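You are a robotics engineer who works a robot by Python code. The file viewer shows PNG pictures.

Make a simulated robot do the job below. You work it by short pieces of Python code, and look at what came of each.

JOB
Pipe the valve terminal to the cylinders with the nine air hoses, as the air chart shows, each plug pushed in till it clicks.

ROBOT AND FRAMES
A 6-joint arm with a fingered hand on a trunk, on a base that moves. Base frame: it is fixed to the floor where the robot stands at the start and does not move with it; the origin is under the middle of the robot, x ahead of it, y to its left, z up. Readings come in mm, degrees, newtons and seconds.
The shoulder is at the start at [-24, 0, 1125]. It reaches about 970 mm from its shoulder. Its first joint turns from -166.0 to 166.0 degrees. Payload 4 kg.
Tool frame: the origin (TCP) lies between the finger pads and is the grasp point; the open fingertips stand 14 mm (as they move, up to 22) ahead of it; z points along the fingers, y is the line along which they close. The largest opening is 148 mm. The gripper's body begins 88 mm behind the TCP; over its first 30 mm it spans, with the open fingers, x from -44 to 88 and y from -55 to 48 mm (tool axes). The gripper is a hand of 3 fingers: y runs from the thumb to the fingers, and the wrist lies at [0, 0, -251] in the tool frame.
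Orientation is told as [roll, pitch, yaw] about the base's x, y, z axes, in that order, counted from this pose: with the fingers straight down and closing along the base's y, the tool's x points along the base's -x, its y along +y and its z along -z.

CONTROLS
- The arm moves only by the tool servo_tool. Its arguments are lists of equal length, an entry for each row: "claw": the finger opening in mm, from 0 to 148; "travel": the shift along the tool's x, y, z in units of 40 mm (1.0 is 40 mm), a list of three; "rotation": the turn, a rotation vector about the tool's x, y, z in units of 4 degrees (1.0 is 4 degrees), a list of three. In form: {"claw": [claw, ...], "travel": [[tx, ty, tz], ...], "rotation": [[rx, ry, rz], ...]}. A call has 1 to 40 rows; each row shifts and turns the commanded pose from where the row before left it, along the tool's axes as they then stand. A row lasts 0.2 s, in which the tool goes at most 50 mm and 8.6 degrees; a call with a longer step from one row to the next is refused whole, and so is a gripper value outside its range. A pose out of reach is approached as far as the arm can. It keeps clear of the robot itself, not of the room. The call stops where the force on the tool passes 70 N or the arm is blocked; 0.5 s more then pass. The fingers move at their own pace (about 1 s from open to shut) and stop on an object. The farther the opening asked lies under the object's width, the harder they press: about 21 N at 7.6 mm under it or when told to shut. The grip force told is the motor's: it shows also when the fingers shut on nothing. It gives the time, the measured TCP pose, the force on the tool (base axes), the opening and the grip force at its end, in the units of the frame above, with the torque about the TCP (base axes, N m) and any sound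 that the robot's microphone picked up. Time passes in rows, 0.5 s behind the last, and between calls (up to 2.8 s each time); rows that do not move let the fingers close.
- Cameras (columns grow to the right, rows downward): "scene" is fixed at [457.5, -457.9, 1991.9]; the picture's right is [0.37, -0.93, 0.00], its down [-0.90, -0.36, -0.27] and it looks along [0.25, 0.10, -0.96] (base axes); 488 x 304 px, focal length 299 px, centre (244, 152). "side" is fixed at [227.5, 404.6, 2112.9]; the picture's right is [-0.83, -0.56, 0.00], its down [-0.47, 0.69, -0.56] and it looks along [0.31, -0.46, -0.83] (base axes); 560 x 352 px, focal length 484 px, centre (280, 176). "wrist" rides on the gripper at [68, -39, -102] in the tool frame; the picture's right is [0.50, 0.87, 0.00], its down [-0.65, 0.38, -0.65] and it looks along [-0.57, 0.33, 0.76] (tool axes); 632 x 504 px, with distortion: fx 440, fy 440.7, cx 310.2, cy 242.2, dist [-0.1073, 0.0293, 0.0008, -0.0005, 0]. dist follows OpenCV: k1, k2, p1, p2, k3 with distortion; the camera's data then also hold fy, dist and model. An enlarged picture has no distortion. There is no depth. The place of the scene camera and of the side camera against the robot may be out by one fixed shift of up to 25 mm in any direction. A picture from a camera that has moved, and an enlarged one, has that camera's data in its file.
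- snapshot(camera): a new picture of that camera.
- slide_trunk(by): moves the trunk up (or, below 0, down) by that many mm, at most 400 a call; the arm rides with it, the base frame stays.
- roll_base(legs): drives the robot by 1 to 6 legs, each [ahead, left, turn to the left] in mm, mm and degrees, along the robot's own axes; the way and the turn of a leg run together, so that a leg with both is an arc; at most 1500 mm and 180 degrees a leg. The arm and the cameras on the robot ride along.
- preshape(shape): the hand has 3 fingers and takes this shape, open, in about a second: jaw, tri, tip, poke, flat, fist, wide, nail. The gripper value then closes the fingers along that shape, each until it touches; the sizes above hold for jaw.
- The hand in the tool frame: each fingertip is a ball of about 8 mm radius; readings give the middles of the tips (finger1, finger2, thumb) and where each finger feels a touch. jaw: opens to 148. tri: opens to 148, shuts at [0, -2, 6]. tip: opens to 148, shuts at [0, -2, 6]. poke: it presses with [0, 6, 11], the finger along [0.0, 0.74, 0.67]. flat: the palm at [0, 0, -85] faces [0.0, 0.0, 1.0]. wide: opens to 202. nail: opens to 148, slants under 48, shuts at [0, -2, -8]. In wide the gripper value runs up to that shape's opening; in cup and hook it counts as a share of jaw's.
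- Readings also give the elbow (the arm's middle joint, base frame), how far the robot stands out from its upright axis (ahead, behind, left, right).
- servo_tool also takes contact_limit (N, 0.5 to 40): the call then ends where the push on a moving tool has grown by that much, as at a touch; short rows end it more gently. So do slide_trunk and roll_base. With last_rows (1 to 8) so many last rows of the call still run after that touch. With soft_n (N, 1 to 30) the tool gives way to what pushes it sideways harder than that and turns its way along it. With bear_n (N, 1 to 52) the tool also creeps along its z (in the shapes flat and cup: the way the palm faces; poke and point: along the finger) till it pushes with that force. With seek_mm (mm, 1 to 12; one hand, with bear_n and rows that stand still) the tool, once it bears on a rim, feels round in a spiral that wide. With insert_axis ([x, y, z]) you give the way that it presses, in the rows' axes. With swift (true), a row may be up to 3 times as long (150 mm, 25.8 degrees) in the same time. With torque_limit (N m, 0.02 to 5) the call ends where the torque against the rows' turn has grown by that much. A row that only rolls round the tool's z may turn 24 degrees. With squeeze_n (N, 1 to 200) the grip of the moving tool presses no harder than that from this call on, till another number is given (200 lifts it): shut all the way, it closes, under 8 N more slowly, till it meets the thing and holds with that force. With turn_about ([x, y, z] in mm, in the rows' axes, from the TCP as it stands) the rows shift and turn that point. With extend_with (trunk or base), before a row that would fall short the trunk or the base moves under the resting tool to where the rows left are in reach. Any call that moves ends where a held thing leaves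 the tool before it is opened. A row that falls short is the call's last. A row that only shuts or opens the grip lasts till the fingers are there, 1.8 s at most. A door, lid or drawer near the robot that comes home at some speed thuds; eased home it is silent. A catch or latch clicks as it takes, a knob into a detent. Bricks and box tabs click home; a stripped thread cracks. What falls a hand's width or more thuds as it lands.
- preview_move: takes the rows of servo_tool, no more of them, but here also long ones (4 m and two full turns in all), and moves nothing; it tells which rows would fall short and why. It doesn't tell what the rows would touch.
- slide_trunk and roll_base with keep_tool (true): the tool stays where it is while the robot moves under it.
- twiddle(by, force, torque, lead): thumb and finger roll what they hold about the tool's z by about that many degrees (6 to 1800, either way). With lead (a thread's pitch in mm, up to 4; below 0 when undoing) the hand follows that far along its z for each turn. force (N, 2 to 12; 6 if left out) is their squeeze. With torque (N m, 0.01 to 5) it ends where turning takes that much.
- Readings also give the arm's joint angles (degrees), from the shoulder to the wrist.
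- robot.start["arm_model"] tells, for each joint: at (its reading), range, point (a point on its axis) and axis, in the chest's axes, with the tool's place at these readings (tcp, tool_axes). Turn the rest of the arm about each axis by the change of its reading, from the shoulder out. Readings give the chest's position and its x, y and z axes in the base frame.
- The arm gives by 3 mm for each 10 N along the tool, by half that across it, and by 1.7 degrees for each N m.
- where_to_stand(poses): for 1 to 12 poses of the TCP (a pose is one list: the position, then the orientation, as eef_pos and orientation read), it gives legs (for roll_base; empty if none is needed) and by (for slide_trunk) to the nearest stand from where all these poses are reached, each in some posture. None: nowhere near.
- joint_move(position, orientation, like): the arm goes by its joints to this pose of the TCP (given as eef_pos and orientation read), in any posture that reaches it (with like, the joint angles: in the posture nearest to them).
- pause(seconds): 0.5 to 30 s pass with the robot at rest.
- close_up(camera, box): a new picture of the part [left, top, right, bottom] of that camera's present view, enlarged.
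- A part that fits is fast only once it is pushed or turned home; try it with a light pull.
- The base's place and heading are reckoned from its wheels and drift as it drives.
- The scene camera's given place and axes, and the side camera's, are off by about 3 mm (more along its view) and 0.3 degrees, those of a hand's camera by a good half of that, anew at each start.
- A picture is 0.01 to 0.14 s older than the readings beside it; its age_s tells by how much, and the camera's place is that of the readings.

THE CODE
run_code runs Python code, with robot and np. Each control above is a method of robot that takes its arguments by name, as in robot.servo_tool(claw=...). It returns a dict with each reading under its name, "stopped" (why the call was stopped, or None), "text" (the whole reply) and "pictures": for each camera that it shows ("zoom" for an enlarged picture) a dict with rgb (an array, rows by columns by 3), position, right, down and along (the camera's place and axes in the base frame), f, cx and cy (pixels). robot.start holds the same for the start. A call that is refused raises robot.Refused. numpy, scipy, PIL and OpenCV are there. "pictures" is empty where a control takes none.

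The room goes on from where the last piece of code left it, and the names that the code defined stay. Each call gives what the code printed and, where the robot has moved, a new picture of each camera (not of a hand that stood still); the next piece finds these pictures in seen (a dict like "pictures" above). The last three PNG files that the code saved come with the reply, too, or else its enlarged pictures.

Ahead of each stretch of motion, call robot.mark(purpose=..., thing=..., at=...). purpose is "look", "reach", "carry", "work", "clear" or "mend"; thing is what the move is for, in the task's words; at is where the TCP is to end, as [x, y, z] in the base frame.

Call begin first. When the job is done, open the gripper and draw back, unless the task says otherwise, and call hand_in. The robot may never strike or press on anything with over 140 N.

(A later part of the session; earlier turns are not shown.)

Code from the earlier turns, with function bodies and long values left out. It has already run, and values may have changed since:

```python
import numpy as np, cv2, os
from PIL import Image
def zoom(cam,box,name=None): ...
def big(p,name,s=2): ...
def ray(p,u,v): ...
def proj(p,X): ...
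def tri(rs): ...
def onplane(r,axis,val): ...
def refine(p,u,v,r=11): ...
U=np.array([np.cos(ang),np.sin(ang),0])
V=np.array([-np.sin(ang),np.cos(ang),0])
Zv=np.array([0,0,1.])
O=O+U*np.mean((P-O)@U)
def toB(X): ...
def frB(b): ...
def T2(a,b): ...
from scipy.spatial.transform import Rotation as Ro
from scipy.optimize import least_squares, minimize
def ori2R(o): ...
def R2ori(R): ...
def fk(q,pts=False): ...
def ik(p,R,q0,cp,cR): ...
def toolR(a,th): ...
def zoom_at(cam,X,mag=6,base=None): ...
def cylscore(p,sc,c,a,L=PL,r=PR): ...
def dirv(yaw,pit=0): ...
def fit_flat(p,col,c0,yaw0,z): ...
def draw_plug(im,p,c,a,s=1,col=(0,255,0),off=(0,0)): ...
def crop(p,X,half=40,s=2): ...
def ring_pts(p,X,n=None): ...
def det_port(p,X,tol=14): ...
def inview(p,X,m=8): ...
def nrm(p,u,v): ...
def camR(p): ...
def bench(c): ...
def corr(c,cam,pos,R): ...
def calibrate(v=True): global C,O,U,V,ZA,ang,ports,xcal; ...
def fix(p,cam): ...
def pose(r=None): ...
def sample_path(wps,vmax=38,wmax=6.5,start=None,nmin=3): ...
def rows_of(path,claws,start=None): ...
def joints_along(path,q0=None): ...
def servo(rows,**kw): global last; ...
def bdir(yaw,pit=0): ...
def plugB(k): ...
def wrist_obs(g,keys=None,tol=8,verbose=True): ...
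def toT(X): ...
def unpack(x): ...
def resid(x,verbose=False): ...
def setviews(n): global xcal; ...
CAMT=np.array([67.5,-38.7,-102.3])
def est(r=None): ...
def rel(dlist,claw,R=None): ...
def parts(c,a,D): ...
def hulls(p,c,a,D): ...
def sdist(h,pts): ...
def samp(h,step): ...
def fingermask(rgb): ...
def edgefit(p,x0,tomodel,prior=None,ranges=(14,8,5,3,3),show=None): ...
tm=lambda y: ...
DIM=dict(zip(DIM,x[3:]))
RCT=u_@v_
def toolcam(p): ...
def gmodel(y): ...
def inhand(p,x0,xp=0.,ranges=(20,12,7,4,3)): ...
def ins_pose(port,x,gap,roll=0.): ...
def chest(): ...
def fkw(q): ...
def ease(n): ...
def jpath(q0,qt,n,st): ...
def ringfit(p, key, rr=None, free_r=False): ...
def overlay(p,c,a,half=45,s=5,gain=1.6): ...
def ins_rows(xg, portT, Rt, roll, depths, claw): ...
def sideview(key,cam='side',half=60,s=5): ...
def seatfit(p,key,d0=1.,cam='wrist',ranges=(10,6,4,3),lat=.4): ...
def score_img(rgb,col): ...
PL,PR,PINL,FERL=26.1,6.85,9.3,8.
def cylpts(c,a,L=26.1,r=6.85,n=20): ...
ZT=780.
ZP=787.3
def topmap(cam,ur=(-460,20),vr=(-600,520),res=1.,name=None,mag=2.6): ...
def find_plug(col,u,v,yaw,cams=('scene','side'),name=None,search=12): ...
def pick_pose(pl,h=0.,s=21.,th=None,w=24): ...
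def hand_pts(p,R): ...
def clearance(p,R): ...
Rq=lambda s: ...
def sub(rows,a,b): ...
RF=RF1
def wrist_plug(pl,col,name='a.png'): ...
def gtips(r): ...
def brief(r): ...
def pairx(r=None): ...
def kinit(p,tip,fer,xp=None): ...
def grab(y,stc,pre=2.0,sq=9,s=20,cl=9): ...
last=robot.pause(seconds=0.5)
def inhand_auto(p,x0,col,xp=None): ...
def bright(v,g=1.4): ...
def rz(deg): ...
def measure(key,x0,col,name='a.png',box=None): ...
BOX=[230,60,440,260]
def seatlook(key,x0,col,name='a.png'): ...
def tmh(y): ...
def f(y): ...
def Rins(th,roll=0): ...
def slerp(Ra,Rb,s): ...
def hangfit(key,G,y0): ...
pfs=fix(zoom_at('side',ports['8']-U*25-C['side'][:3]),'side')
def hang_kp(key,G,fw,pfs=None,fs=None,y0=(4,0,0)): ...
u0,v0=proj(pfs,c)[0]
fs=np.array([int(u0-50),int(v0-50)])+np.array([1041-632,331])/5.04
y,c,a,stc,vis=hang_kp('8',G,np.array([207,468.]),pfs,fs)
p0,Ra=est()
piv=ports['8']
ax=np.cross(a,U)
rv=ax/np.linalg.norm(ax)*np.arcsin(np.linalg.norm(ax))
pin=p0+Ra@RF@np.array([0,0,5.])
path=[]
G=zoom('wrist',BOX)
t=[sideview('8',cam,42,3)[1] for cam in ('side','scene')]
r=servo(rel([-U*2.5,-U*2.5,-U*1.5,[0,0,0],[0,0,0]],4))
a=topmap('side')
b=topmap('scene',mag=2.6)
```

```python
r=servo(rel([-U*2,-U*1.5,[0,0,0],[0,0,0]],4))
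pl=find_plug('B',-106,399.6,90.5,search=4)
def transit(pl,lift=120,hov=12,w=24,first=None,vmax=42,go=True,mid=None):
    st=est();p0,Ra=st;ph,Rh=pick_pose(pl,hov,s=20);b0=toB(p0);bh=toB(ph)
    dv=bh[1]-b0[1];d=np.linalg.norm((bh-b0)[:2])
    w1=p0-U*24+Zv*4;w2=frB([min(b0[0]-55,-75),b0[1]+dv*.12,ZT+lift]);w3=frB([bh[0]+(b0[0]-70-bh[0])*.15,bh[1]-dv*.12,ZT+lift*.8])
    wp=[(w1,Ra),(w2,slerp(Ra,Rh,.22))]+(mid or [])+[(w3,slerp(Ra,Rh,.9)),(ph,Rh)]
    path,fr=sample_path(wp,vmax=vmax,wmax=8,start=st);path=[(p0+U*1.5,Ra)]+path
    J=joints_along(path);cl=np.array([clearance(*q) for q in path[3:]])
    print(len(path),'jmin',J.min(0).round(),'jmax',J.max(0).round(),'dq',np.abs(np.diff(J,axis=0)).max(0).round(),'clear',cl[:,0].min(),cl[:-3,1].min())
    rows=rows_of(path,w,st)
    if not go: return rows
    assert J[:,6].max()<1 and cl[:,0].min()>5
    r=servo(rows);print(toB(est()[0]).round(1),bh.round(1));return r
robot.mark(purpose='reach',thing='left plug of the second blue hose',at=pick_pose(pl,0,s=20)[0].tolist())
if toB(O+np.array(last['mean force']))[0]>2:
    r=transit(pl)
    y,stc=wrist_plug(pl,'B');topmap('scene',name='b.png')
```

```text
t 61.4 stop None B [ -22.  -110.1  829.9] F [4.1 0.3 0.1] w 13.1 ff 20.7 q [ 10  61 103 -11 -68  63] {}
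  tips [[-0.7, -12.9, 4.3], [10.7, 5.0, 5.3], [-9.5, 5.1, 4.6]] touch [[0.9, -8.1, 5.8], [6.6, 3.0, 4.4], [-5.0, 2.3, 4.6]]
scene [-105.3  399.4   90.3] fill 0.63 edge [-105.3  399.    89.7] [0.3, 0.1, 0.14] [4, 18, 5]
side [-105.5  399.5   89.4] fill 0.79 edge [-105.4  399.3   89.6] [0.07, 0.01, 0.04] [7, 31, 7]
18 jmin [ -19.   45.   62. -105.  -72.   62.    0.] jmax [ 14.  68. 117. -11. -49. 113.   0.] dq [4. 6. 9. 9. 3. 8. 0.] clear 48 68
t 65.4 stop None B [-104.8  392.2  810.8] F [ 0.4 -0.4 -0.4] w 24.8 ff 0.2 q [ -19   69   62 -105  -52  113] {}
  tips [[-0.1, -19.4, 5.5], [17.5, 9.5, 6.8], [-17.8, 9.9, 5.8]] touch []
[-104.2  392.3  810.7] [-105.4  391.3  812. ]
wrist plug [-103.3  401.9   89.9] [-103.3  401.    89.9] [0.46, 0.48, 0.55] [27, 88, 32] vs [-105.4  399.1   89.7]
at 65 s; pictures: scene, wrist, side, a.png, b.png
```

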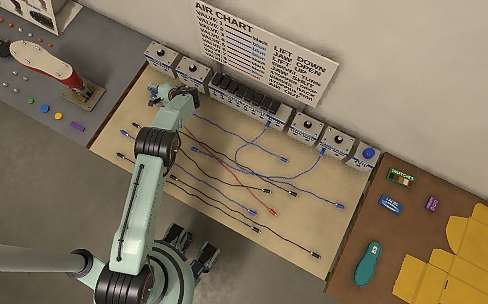

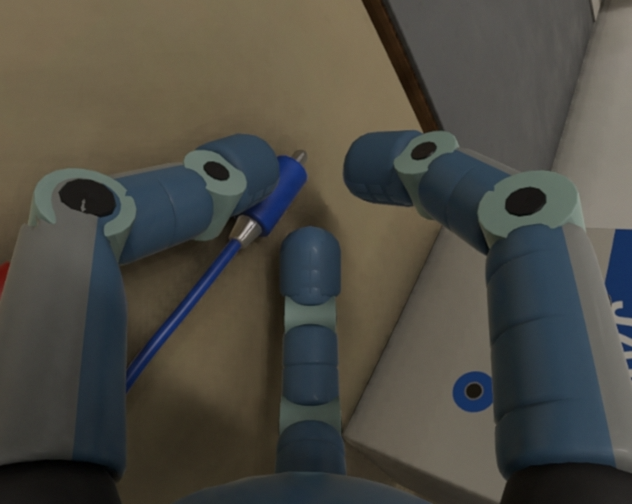

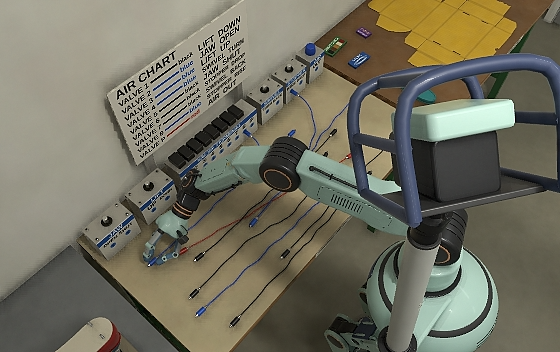

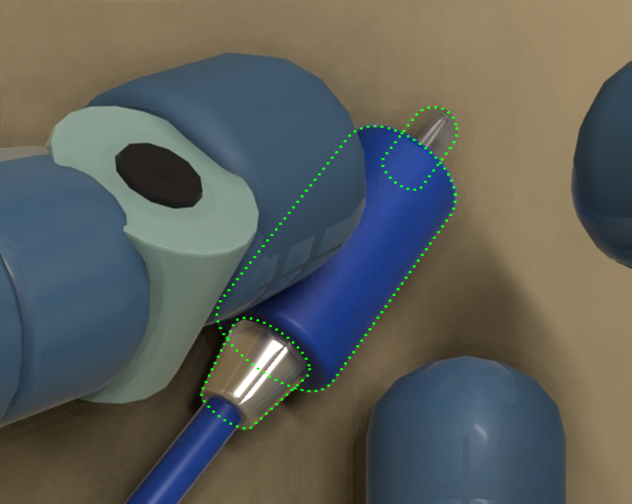

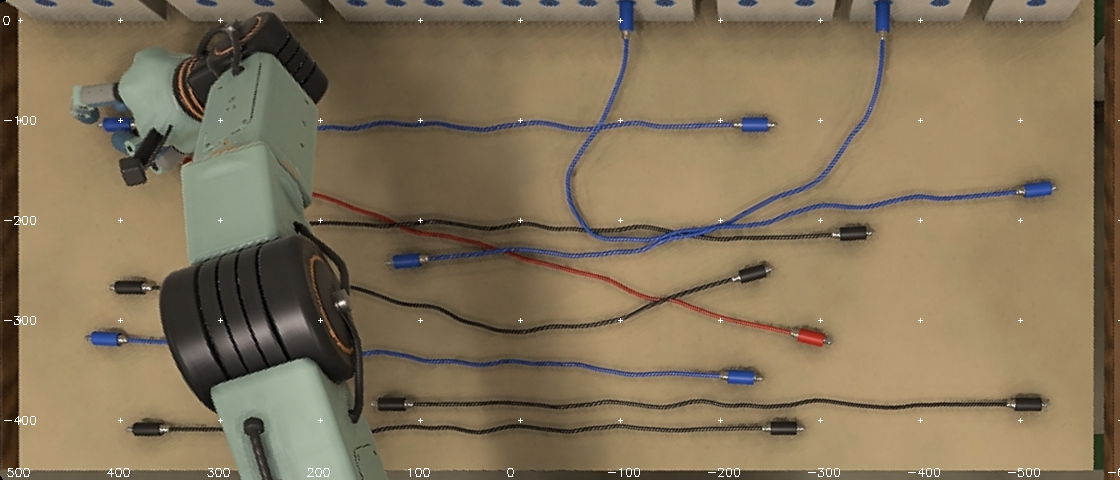

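```python
def wrist_plug(pl,col,name='a.png'):
    w=robot.snapshot(camera='wrist')['pictures']['wrist'];wf=fix(w,'wrist');X=frB([pl[0],pl[1],ZP-.45])
    p=zoom_at('wrist',X,3.3,wf);pf=fix(p,'wrist');sc=score_img(p['rgb'],col);fm=fingermask(p['rgb']);sc[fm]=0
    tm=lambda y:(frB([y[0],y[1],ZP-.45+(y[3] if len(y)>3 else 0)]),bdir(y[2]),DIM)
    x0=np.array(pl[:3],float)
    s=minimize(lambda y:-cylscore(pf,sc,*tm(y)[:2],PL,PR),x0,method='Nelder-Mead',options=dict(initial_simplex=np.r_[[x0],x0+np.diag([2,2,4])],xatol=.05,fatol=1))
    y,sd,rms,n,vis=edgefit(pf,np.r_[s.x,0],tm,prior=lambda y:[y[3]/2.],ranges=(12,7,4,3));print('wrist plug',y.round(1),sd.round(1),rms,n,'vs',np.round(pl,1))
    Image.fromarray(bright(vis,1.3)).save(name)
    R=camR(p)@RCT.T;return y,(p['position']-R@CAMT,R)
y,stc=wrist_plug(pl,'B');wrist_obs(5);setviews(6)
```

```text
wrist plug [-103.6  400.6   89.9    0.5] [0.1 0.1 0.1 0.2] [0.51, 0.49, 0.48] [28, 90, 32] vs [-105.4  399.1   89.7]
JS d 195 err 1.72 area 0.94 [0.  0.4 1.5]
at 65 s; pictures: a.png
```

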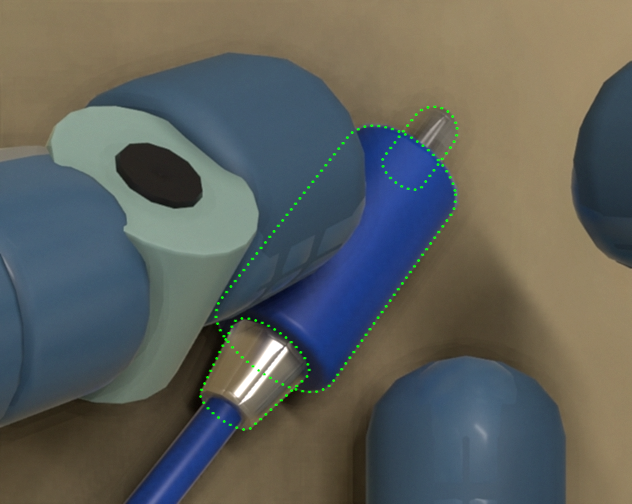

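```python
def grab(y,stc,pre=2.0,sq=9,s=20,cl=9,w=24):
    pt,Rt=pick_pose(y,y[3] if len(y)>3 else 0,s=s);p0,Ra=stc;d=pt-p0;dh=d*[1,1,0]
    path=[(p0+dh*.6+Zv*d[2]*.25,slerp(Ra,Rt,.6)),(p0+dh+Zv*d[2]*.6,Rt),(pt+Zv*1.5,Rt),(pt-Zv*pre*.4,Rt)]
    servo(rows_of(path,w,stc),contact_limit=8)
    return servo(rel([-Zv*pre*.6,[0,0,0],[0,0,0]],[15,cl,cl]),squeeze_n=sq)
def held(r): return r['finger_force']>2 and sum(t is not None for t in r.get('touch',[]))>=2
r=grab(y,stc)
XG=np.array([.6,5.4,12,56,1.])
G=zoom('wrist',BOX);xa,v1=inhand_auto(G,XG,'B');Image.fromarray(bright(v1)).save('a.png')
if held(r):
    robot.mark(purpose='carry',thing='left plug of the second blue hose',at=(ports['JO']-U*40).tolist())
    st=est();p0,Ra=st
    wp=[(p0+Zv*25,Ra),(frB([-125,440,925]),rz(-3)@Ra),(frB([-135,510,1070]),rz(-12)@Ra)]
    path,fr=sample_path(wp,vmax=34,start=st);J=joints_along(path);print(J.min(0).round(),J.max(0).round())
    r=servo(rows_of(path,9,st));topmap('scene',name='b.png')
```

```text
t 66.5 stop None B [-105.9  391.3  800.2] F [0.4 0.6 0.8] w 24.8 ff 0.1 q [ -19   70   61 -105  -52  112] {}
  tips [[-0.1, -19.4, 5.5], [17.5, 9.5, 6.8], [-17.8, 9.9, 5.8]] touch []
t 67.8 stop None B [-105.6  390.9  798.2] F [ 0.  -0.2  0.2] w 16.9 ff 4.6 q [ -19   70   61 -105  -52  112] {}
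  tips [[-0.6, -10.7, 3.0], [12.7, 4.9, 5.3], [-13.6, 8.2, 5.1]] touch [None, [7.1, 8.0, 4.9], [-7.0, 8.4, 6.6]]
inhand [ 0.16  3.37 13.94 56.67 -1.81] sd [0.26 0.18 0.45 0.53 0.39] [0.52, 0.96, 0.06] [17, 33, 24] tip [-0.54 -8.89 32.59]
[ -33.   41.   62. -112.  -52.  112.    0.] [ -19.   69.   74. -104.  -36.  144.    0.]
t 70.5 stop None B [-135.7  510.  1069.2] F [-0.9 -0.6 -0.3] w 13.7 ff 7.8 q [ -33   41   73 -112  -36  143] {}
  tips [[0.3, -4.2, 1.2], [12.7, 4.9, 5.3], [-12.6, 8.0, 4.9]] touch [None, [6.4, 6.8, 5.2], [-7.3, 8.6, 5.6]]
at 71 s; pictures: scene, wrist, side, a.png, b.png
```

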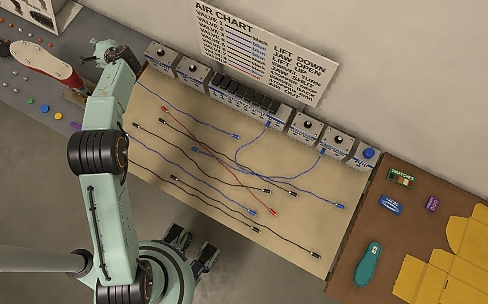

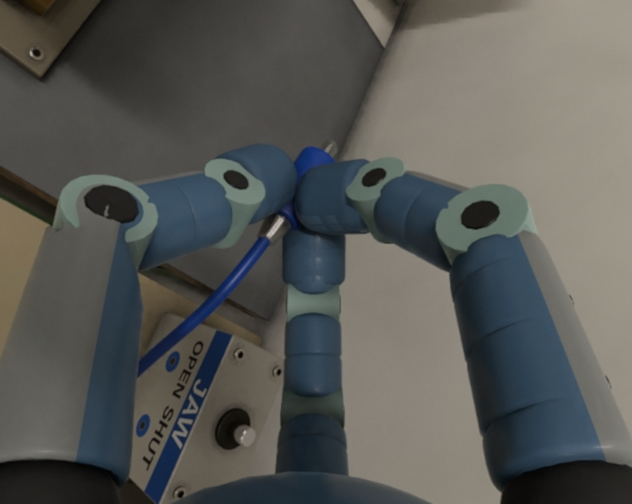

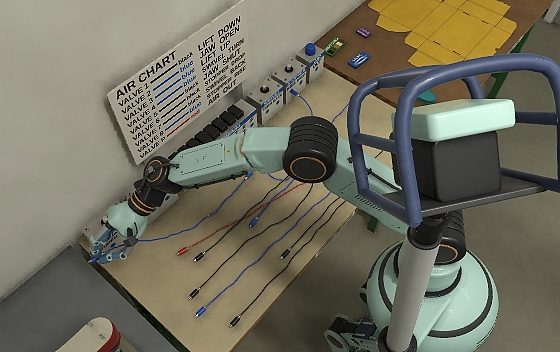

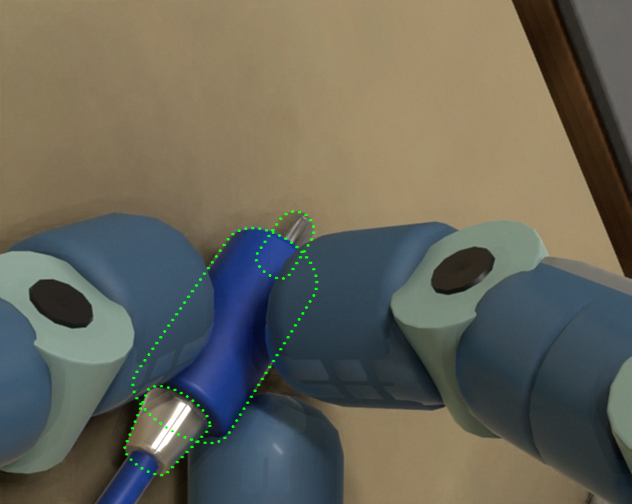

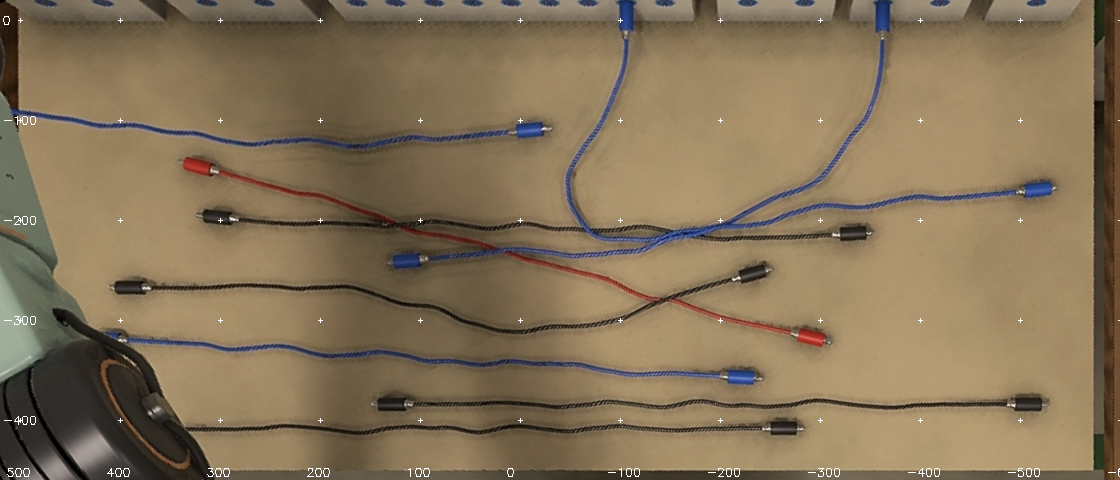

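```python
G=zoom('wrist',BOX);xb,v1=inhand_auto(G,xa,'B');Image.fromarray(bright(v1,1.2)).save('b.png')
st=est();p0,Ra=st;pt,Rt=ins_pose('JO',xb,11)
wp=[(frB([-100,485,940]),slerp(Ra,Rt,.55)),(pt-U*20+Zv*14,slerp(Ra,Rt,.97)),(pt,Rt)]
path,fr=sample_path(wp,vmax=36,wmax=8,start=st);J=joints_along(path);print(J.min(0).round(),J.max(0).round(),np.abs(np.diff(J,axis=0)).max(0).round(),min(clearance(*q)[0] for q in path))
r=servo(rows_of(path,9,st),squeeze_n=5.5)
xg,portT,Rt=measure('JO',xb,'B')
```

```text
inhand [ 0.57  3.55 15.55 53.09 -2.66] sd [0.27 0.19 0.5  0.58 0.41] [0.41, 0.09, 0.37] [21, 21, 20] tip [-0.47 -9.85 33.39]
[ -47.   41.   52. -110.  -42.  -13.    0.] [-34.  71.  85.  98. -10. 143.   0.] [ 2.  6.  9. 44.  8. 38.  0.] 18
t 73.8 stop None B [-45.4 449.8 843.9] F [-0.3 -0.1  0.3] w 12.7 ff 5.9 q [-46  71  53  98 -42 -13] {}
  tips [[0.6, -7.2, 2.4], [11.6, 8.2, 4.9], [-12.6, 8.0, 4.9]] touch [None, [5.6, 8.7, 6.4], [-6.7, 8.6, 7.0]]
inhand [ 0.46  4.14 16.21 52.85  1.49] sd [0.25 0.18 0.45 0.54 0.37] [0.09, 0.48, 0.02] [20, 30, 17] tip [ 1.04 -9.35 34.01]
ring-vs-reading [ 1.6 -1.1 -0.6] err 0.11 109 port-tip [12.98  0.7   0.32] dir [ 1.   -0.07  0.01]
at 74 s; pictures: scene, wrist, side, b.png, a.png
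```

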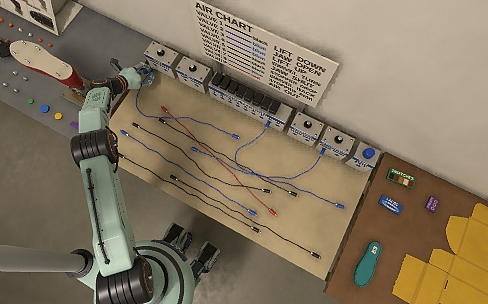

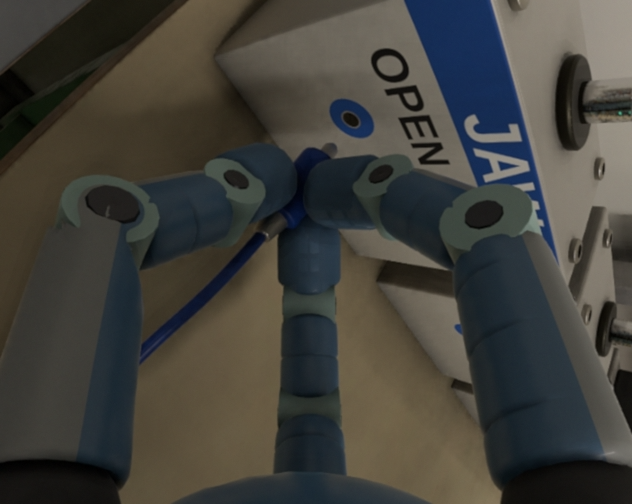

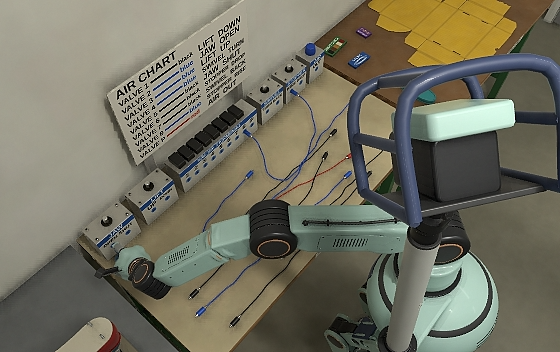

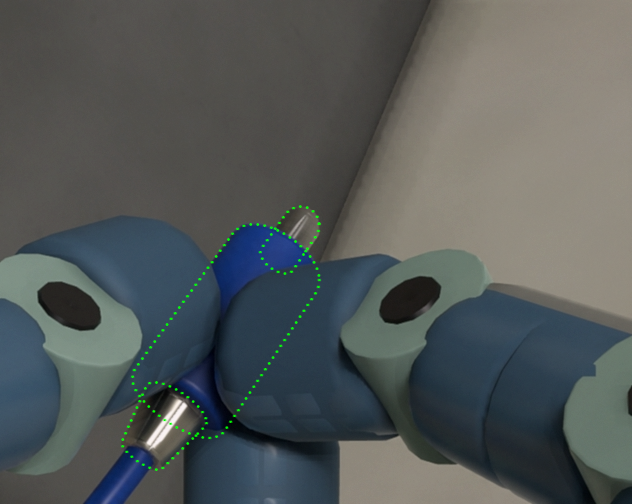

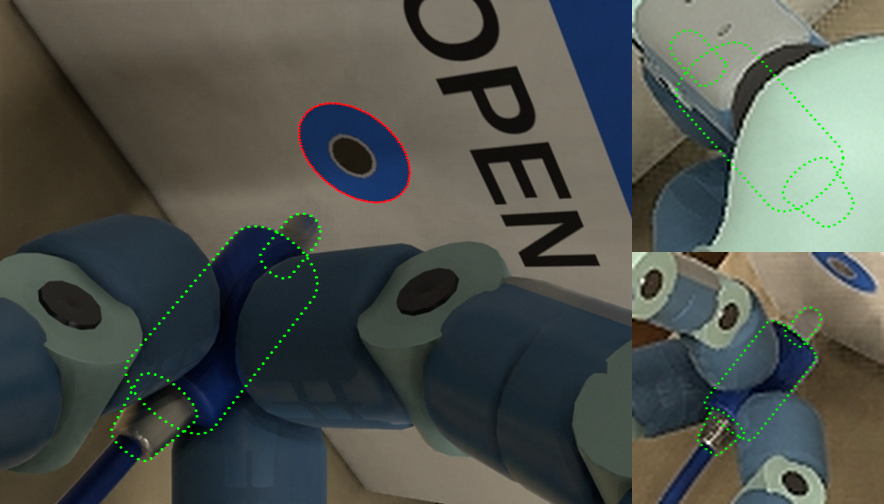

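```python
def stage1(key,xg,portT,Rt,lim=6.):
    rows,path=ins_rows(xg,portT,Rt,0,[-1,2,4,6,7.5,9],9)
    p0=est()[0];pf_=p0+Rt@path[-1][0];robot.mark(purpose='work',thing='hose plug into '+NAMES[key],at=pf_.tolist())
    r=servo(rows,contact_limit=lim);p=est()[0];print('tool depth',round(9+(p-pf_)@U,1),'lat',toB(O+p-pf_)[1:].round(1));return r
NAMES={'JO':'JAW OPEN','JS':'JAW SHUT','LU':'LIFT UP','LD':'LIFT DOWN','ST':'SWIVEL TURN','SB':'SWIVEL BACK','RI':'STOPPER RISE','DR':'STOPPER DROP','AO':'AIR OUT',**{k:'VALVE '+k for k in '12345678P'}}
r=stage1('JO',xg,portT,Rt)
def look(key,gap=0,name='a.png'):
    G=zoom('wrist',BOX);t=[]
    for cam in ('side','scene'):
        pf=fix(zoom_at(cam,ports[key]-U*20-C[cam][:3]),cam);t.append(overlay(pf,ports[key]-U*(DIM['L']/2+gap),U,42,3,1.4)[1])
    Image.fromarray(np.hstack([bright(G['rgb']),np.vstack(t)])).save(name);return G
G=look('JO',5)
```

```text
t 76.5 stop stopped in row 8: the held thing left the tool; the commanded pose is now the measured one B [-23.5 445.9 843.9] F [-0.   0.3  0.5] w 9.2 ff 0.1 q [-44  71  51  98 -37 -18] {'stopped in row 8': 'the held thing left the tool; the commanded pose is now the measured one'}
  tips [[1.3, -11.8, 5.7], [10.4, 5.6, 4.8], [-10.9, 5.5, 6.0]] touch []
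tool depth 9.8 lat [-1.1  0.7]
at 76 s; pictures: scene, wrist, side, a.png
```

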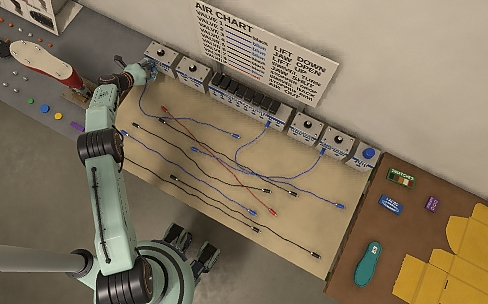

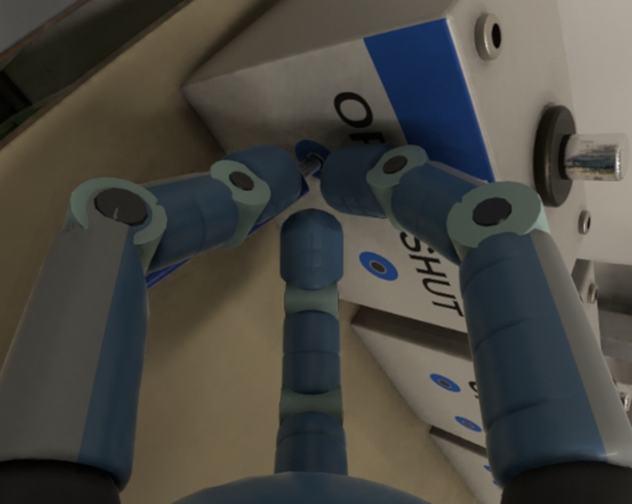

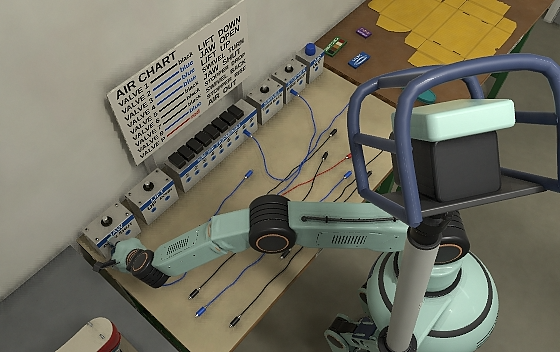

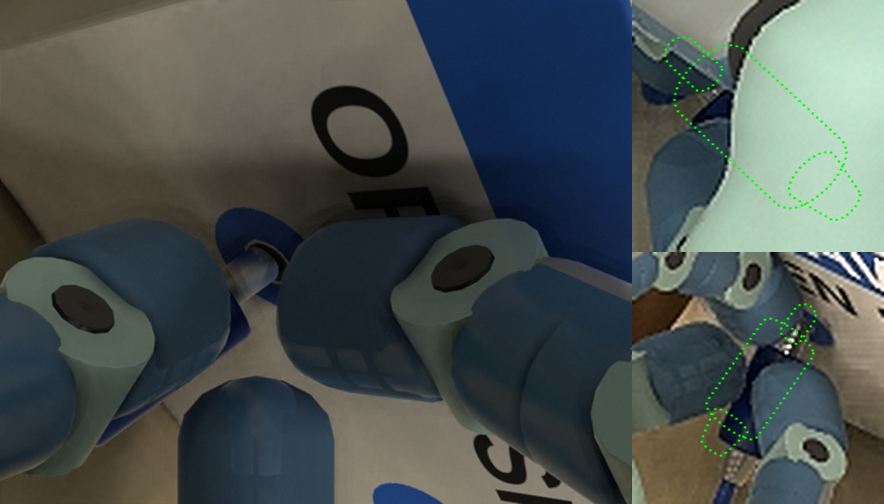

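```python
def camcrop(key,cam,half=50,s=5,gain=1.5):
    pf=fix(zoom_at(cam,ports[key]-U*20-C[cam][:3]),cam);im,off=crop(pf,ports[key]-U*19,half,s);return pf,bright(im,gain),np.array(off),s
pfs,im,off,s_=camcrop('JO','scene',50,5)
G=zoom('wrist',[140,120,350,320])
Image.fromarray(np.hstack([bright(G['rgb'],1.8)[:500],im])).save('a.png')
```

```text
at 76 s; pictures: a.png
```

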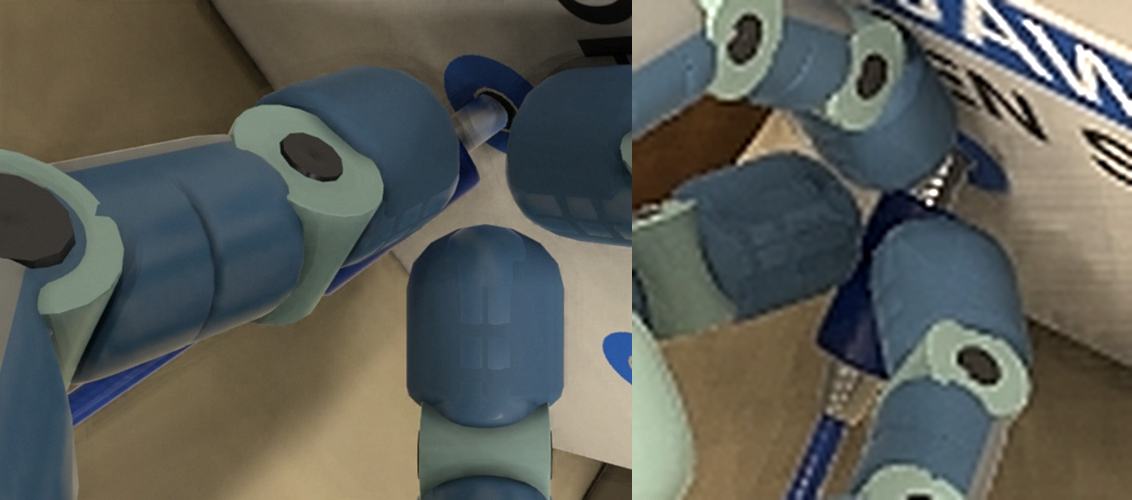

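```python
pf=fix(G,'wrist');fs=off+np.array([200,418])/5;fb=off+np.array([929-632,209])/5
def tm(y):
    a=bdir(y[1],y[2]);return ports['JO']-a*(y[0]+DIM['L']/2)+V*y[6]+Zv*y[7],a,DIM
def f(y):
    c,a,D=tm(y);sft=y[3]*U+y[4]*V+y[5]*Zv;e=c-a*(D['L']/2+D['fl']);h=hulls(pf,c+sft,a,D)
    return np.r_[(proj(pfs,e)[0]-fs)/.6,sdist(h[1],np.array([[478,180.],[329,293],[400,241]]))/2,sdist(h[0],np.array([[470,100.],[492,135]]))/2,(proj(pf,ports['JO']+sft)[0]-[492,106])/2,y[3:6]/1.,y[6:8]/.5]
s=least_squares(f,[7,0,20,0,0,0,0,0]);y=s.x;print(y.round(1),s.fun.round(1))
c,a,D=tm(y);sft=y[3]*U+y[4]*V+y[5]*Zv;im=bright(G['rgb'],1.8)
for h in hulls(pf,c+sft,a,DIM):
    for q in samp(h,7)[0]: cv2.circle(im,tuple(((q-.5)*16).astype(int)),10,(0,255,0),-1,cv2.LINE_AA,4)
Image.fromarray(np.hstack([im[:500],overlay(pfs,c,a,50,5,1.5)[1]])).save('a.png')
R=camR(G)@RCT.T;p=G['position']-R@CAMT-sft;Rg=R@RF;print(toB(c),'in grip',Rg.T@(c-p),Rg.T@a,toB(p),toB(est()[0]))
```

```text
[ 8.5 -1.2 21.7  1.5  0.9  0.6 -0.  -0. ] [ 0.1 -0.1  2.5 -2.5 -1.  -0.3  1.7 -0.2  0.5  1.5  0.9  0.6 -0.  -0. ]
[-20.01 447.88 821.27] in grip [-1.93 16.04 15.67] [ 0.06 -0.86  0.51] [-22.71 446.64 843.58] [-22.37 446.72 844.03]
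at 76 s; pictures: a.png
```

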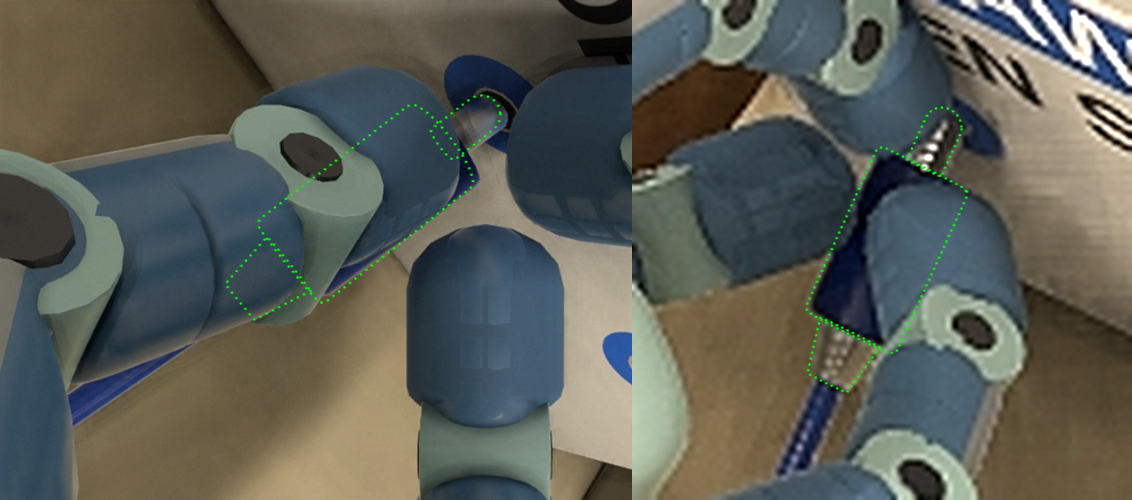

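```python
def chuck_pose(key,gap,pit,th,s=20.5,yaw=0):
    a=bdir(yaw,pit);n=np.cross(a,np.cross(Zv,a));n/=np.linalg.norm(n);k=np.sin(np.radians(th-pit))
    Rr=(.75+(1.5*k)**2)/(3*k);r=13.1/Rr;below=1.5*k*r-13.1
    Rg=toolR(a,th);pair=ports[key]-a*(gap+s)-n*below
    return pair-Rg@np.array([0,r/2,6]),Rg@RF.T
st=(p,R);p0,Ra=st;pb,Rb=chuck_pose('JO',8.5,21.7,75,21,-1);print(toB(pb))
path=[(p0-U*5,Ra),(p0-U*9-Zv*3,slerp(Ra,Rb,.15)),(p0*.35+pb*.65-U*3,slerp(Ra,Rb,.5)),(p0*.1+pb*.9-U*1,slerp(Ra,Rb,.85)),(pb,Rb)]
print(joints_along(path).round(0),[clearance(*q) for q in path])
robot.mark(purpose='mend',thing='blue hose plug at JAW OPEN',at=pb.tolist())
r=servo(rows_of(path,[20,30,30,30,27],st));print(toB(est()[0]))
G=zoom('wrist',BOX);y,c,a,stc,vis=hangfit('JO',G,[8.5,-1,21]);Image.fromarray(bright(vis,1.6)).save('a.png')
```

```text
[-29.81 448.   822.96]
[[-44.  70.  53.  97. -37. -16.   0.]
 [-45.  71.  55.  89. -38.  -7.   0.]
 [-45.  74.  55.  75. -44.   7.   0.]
 [-46.  78.  53.  66. -51.  15.   0.]
 [-46.  81.  51.  63. -54.  18.   0.]] [(2, 42), (7, 39), (7, 28), (9, 21), (10, 18)]
t 78.0 stop None B [-31.  447.8 823.3] F [0.4 0.7 0.5] w 27.7 ff 0.1 q [-46  80  52  63 -53  18] {}
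  tips [[-0.6, -20.5, 6.1], [17.8, 10.6, 4.4], [-18.8, 10.5, 6.1]] touch []
[-30.09 447.57 822.89]
hang [ 7.2  0.9 28.   0.4 -0.6  0.2] [0.6 0.5 0.7 0.6 0.2 0.4] [0.88, 0.43, 0.43] [13, 99, 21] in grip [ 0.7 -0.3 11.9] [-0.03 -0.68  0.73]
at 78 s; pictures: scene, wrist, side, a.png
```

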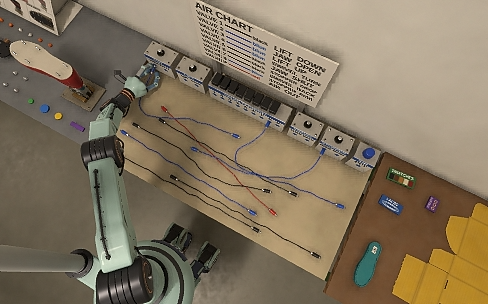

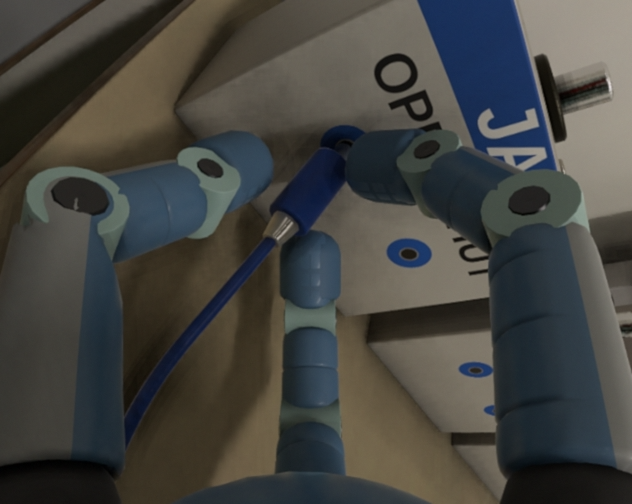

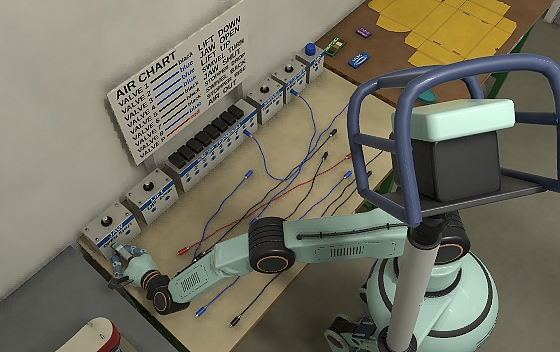

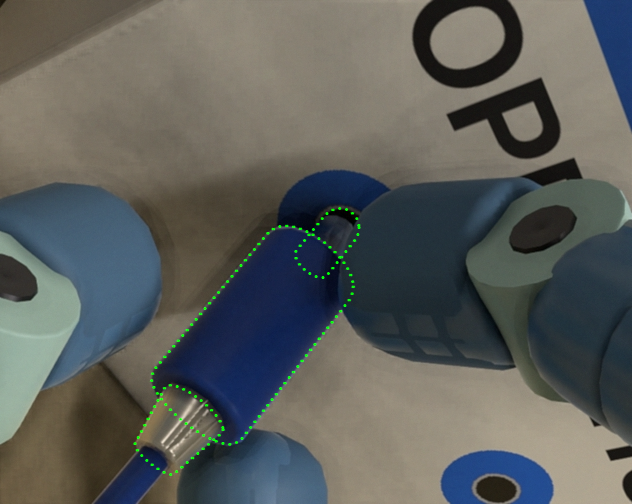

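```python
p0,Ra=stc;n=np.cross(a,np.cross(Zv,a));n/=np.linalg.norm(n);p1=p0-n*3+a*1.2-V*.7
r=servo(rows_of([(p1,Ra),(p1,Ra),(p1+Zv*1.5,Ra),(p1+Zv*3,Ra)],[22,4,4,4],stc),squeeze_n=200)
G=zoom('wrist',BOX);xc,vis=inhand_auto(G,[0,-1,11,62,0],'B');
pfs,im,off,s_=camcrop('JO','scene',50,5)
Image.fromarray(np.hstack([bright(vis,1.6)[:500],im])).save('a.png')
```

```text
t 79.4 stop None B [-28.3 446.7 825.3] F [-2.2  0.3  3.8] w 14.1 ff 16.4 q [-46  81  51  63 -53  18] {}
  tips [[1.0, -15.6, 5.0], [11.1, 4.8, 5.0], [-11.2, 6.7, 5.2]] touch [[-0.7, -10.4, 11.4], [5.0, 4.3, 4.5], [-6.8, 3.6, 4.2]]
inhand [ 0.35 -0.94  9.05 56.59 -2.96] sd [0.29 0.2  0.5  0.62 0.49] [0.5, 0.38, 0.19] [12, 42, 14] tip [ -0.8  -13.22  27.67]
at 79 s; pictures: scene, wrist, side, a.png
```

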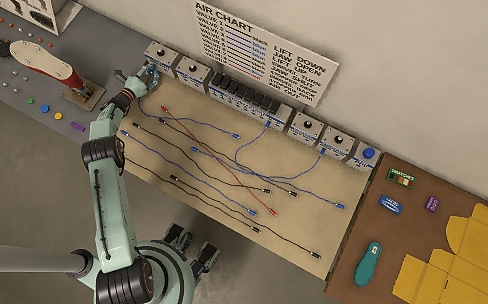

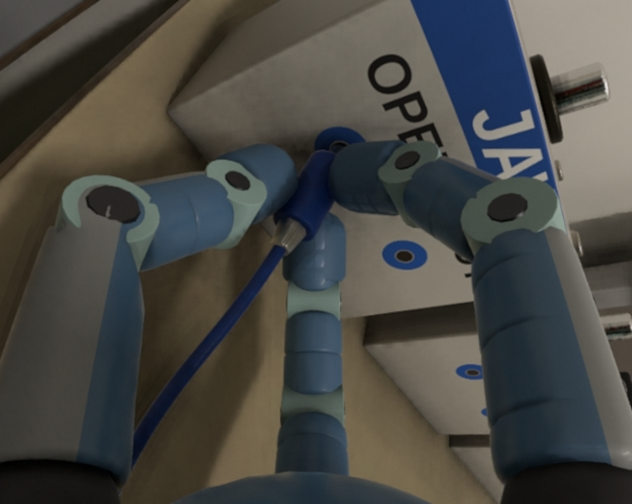

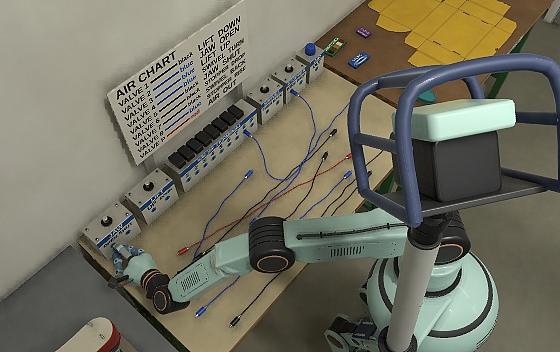

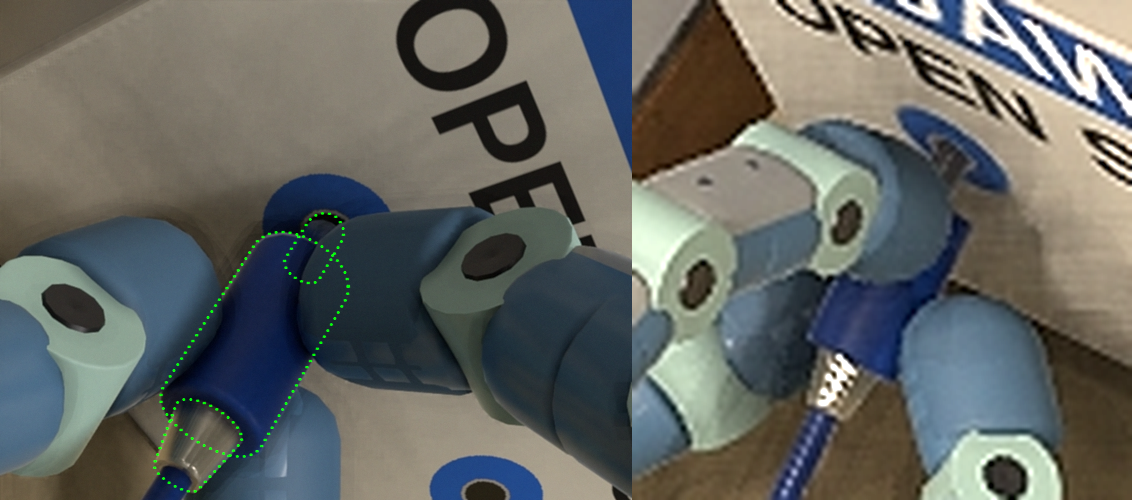

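```python
st=est();p0,Ra=st;pb,Rb=chuck_pose('JO',7.5,0,70,20);print(toB(p0),toB(pb))
path=[(p0*.65+pb*.35,slerp(Ra,Rb,.35)),(p0*.25+pb*.75,slerp(Ra,Rb,.75)),(pb,Rb),(pb+U*2,Rb)]
r=servo(rows_of(path,4,st),contact_limit=10)
G=zoom('wrist',BOX);xc,vis=inhand_auto(G,[0,-1,9,68,0],'B');p,R=est();c,a,D=gmodel(xc);print('face',toB(p+R@(c+a*13))-toB(ports['JO']),toB(O+R@a))
pf=fix(zoom_at('scene',ports['JO']-U*20-C['scene'][:3]),'scene')
Image.fromarray(np.hstack([bright(vis,1.6)[:500],overlay(pf,ports['JO']-U*19.5,U,50,5,1.4)[1]])).save('a.png')
```

```text
[-27.46 446.61 825.02] [-30.83 447.48 831.71]
t 80.6 stop None B [-28.2 448.1 830.9] F [-1.2 -0.5 -0.5] w 14.0 ff 14.2 q [-46  76  55  68 -48  14] {}
  tips [[-0.5, -12.2, 4.2], [10.3, 6.5, 5.9], [-12.7, 7.6, 5.0]] touch [[-0.5, -8.5, 7.6], [4.5, 3.8, 5.1], [-7.9, 4.8, 4.0]]
inhand [-0.29 -0.54  8.32 65.28 -0.48] sd [0.3  0.2  0.52 0.46 0.45] [0.46, 0.4, 1.03] [10, 33, 11] tip [-0.48 -9.88 28.61]
face [-7.51  0.57  0.69] [1.   0.   0.08]
at 81 s; pictures: scene, wrist, side, a.png
```

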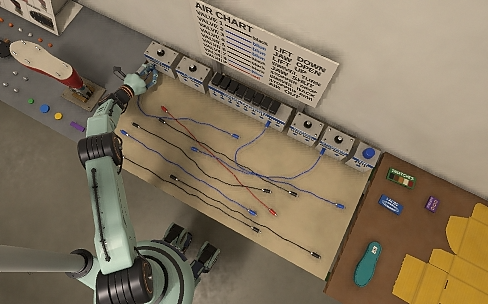

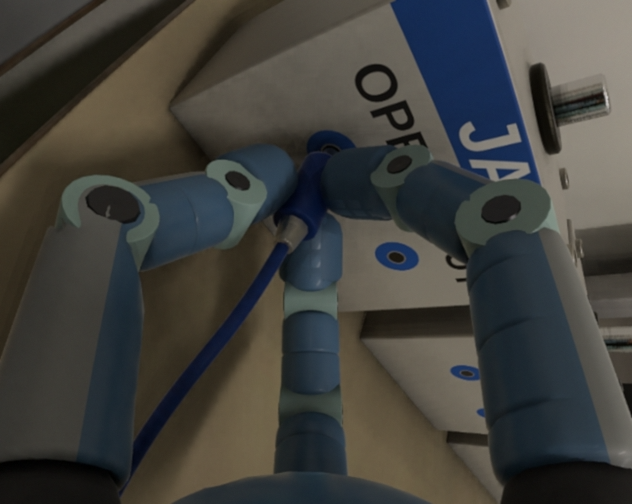

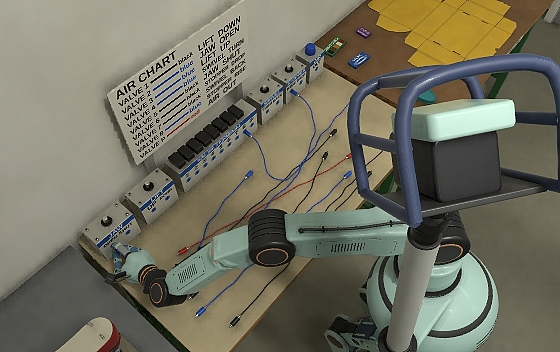

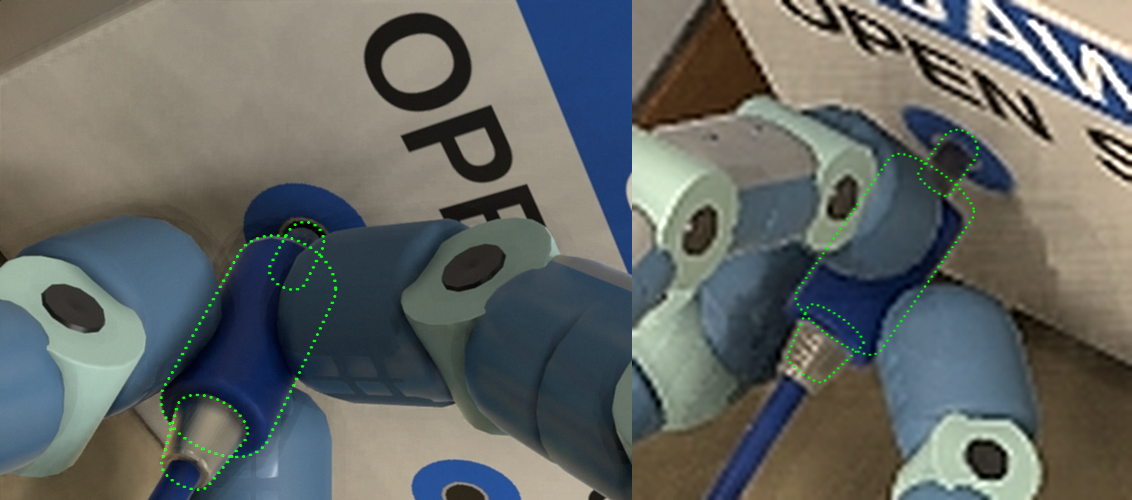

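```python
robot.mark(purpose='work',thing='blue hose plug into JAW OPEN',at=(est()[0]+U*7.5).tolist())
r=servo(rel([U*2+Zv*.5,U*3+Zv*.5,U*3,U*3,U*2.5,U*2.5,U*2],0),contact_limit=20);print(toB(est()[0]))
G=look('JO')
```

```text
t 82.6 stop stopped in row 7: the force on the tool changed by as much as was asked; the commanded pose now lies on the row's line, as far along as the tool got B [-22.5 448.2 833.7] F [-7.   0.   4.5] w 15.1 ff 21.1 q [-45  77  52  69 -48  13] {'stopped in row 7': "the force on the tool changed by as much as was asked; the commanded pose now lies on the row's line, as far along as the tool got"}
  tips [[2.4, -11.6, 3.9], [9.8, 7.5, 3.8], [-11.6, 6.5, 4.2]] touch [[1.4, -8.3, 9.3], [6.6, 5.0, 4.1], [-7.0, 3.1, 3.8]]
[-22.12 449.17 833.18]
at 83 s; pictures: scene, wrist, side, a.png
```

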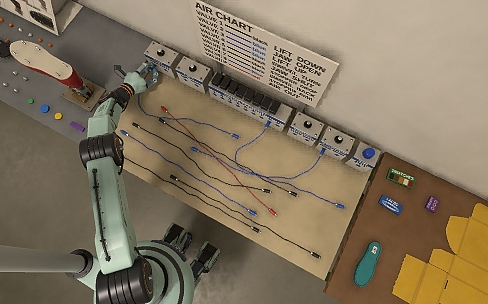

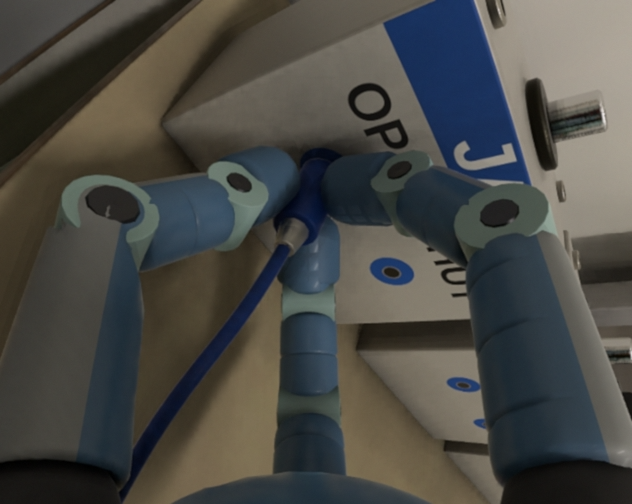

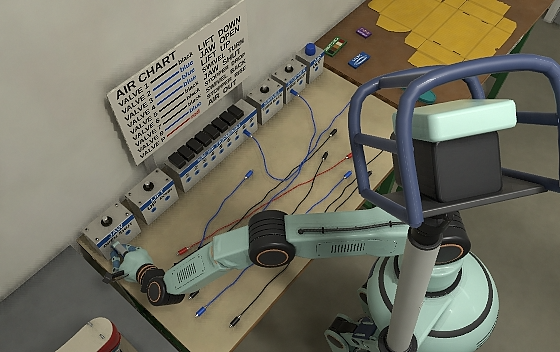

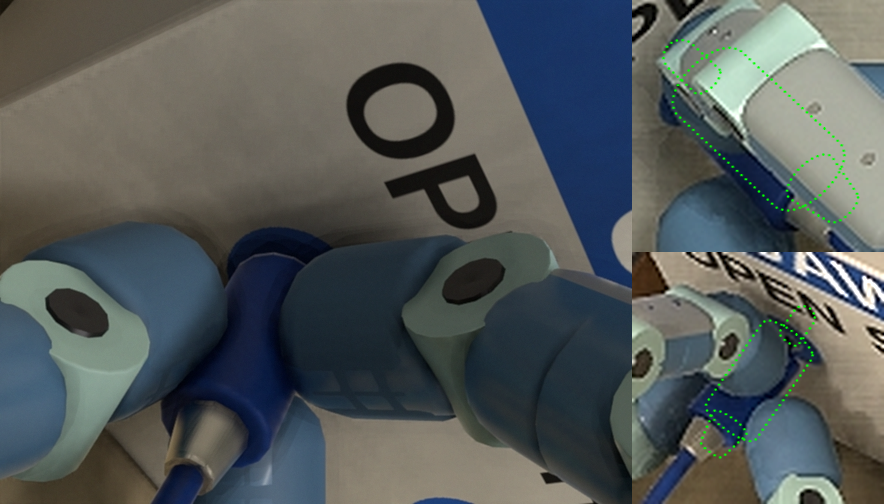

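```python
st=est();p0,Ra=st;Rb=Rins(79);pb=frB([toB(p0)[0]-.5,447.6,828.3])
path=[(p0*.5+pb*.5,slerp(Ra,Rb,.5)),(pb,Rb)]+[(pb+U*d,Rb) for d in (2,4,6,8)]
print(clearance(*path[-1]),joints_along(path)[-1].round())
r=servo(rows_of(path,0,st),contact_limit=20);print(toB(est()[0]))
G=look('JO')
```

```text
(-4, 18) [-45.  83.  47.  59. -54.  19.   0.]
t 84.2 stop None B [-22.4 449.3 829.9] F [-21.2  -1.5   8.7] w 15.1 ff 20.9 q [-45  83  49  58 -55  20] {}
  tips [[2.4, -11.6, 3.9], [11.5, 7.2, 4.0], [-10.3, 5.8, 5.1]] touch [[1.2, -7.1, 9.5], [5.7, 4.7, 3.6], [-6.6, 3.4, 3.8]]
[-22.29 449.35 829.54]
at 84 s; pictures: scene, wrist, side, a.png
```

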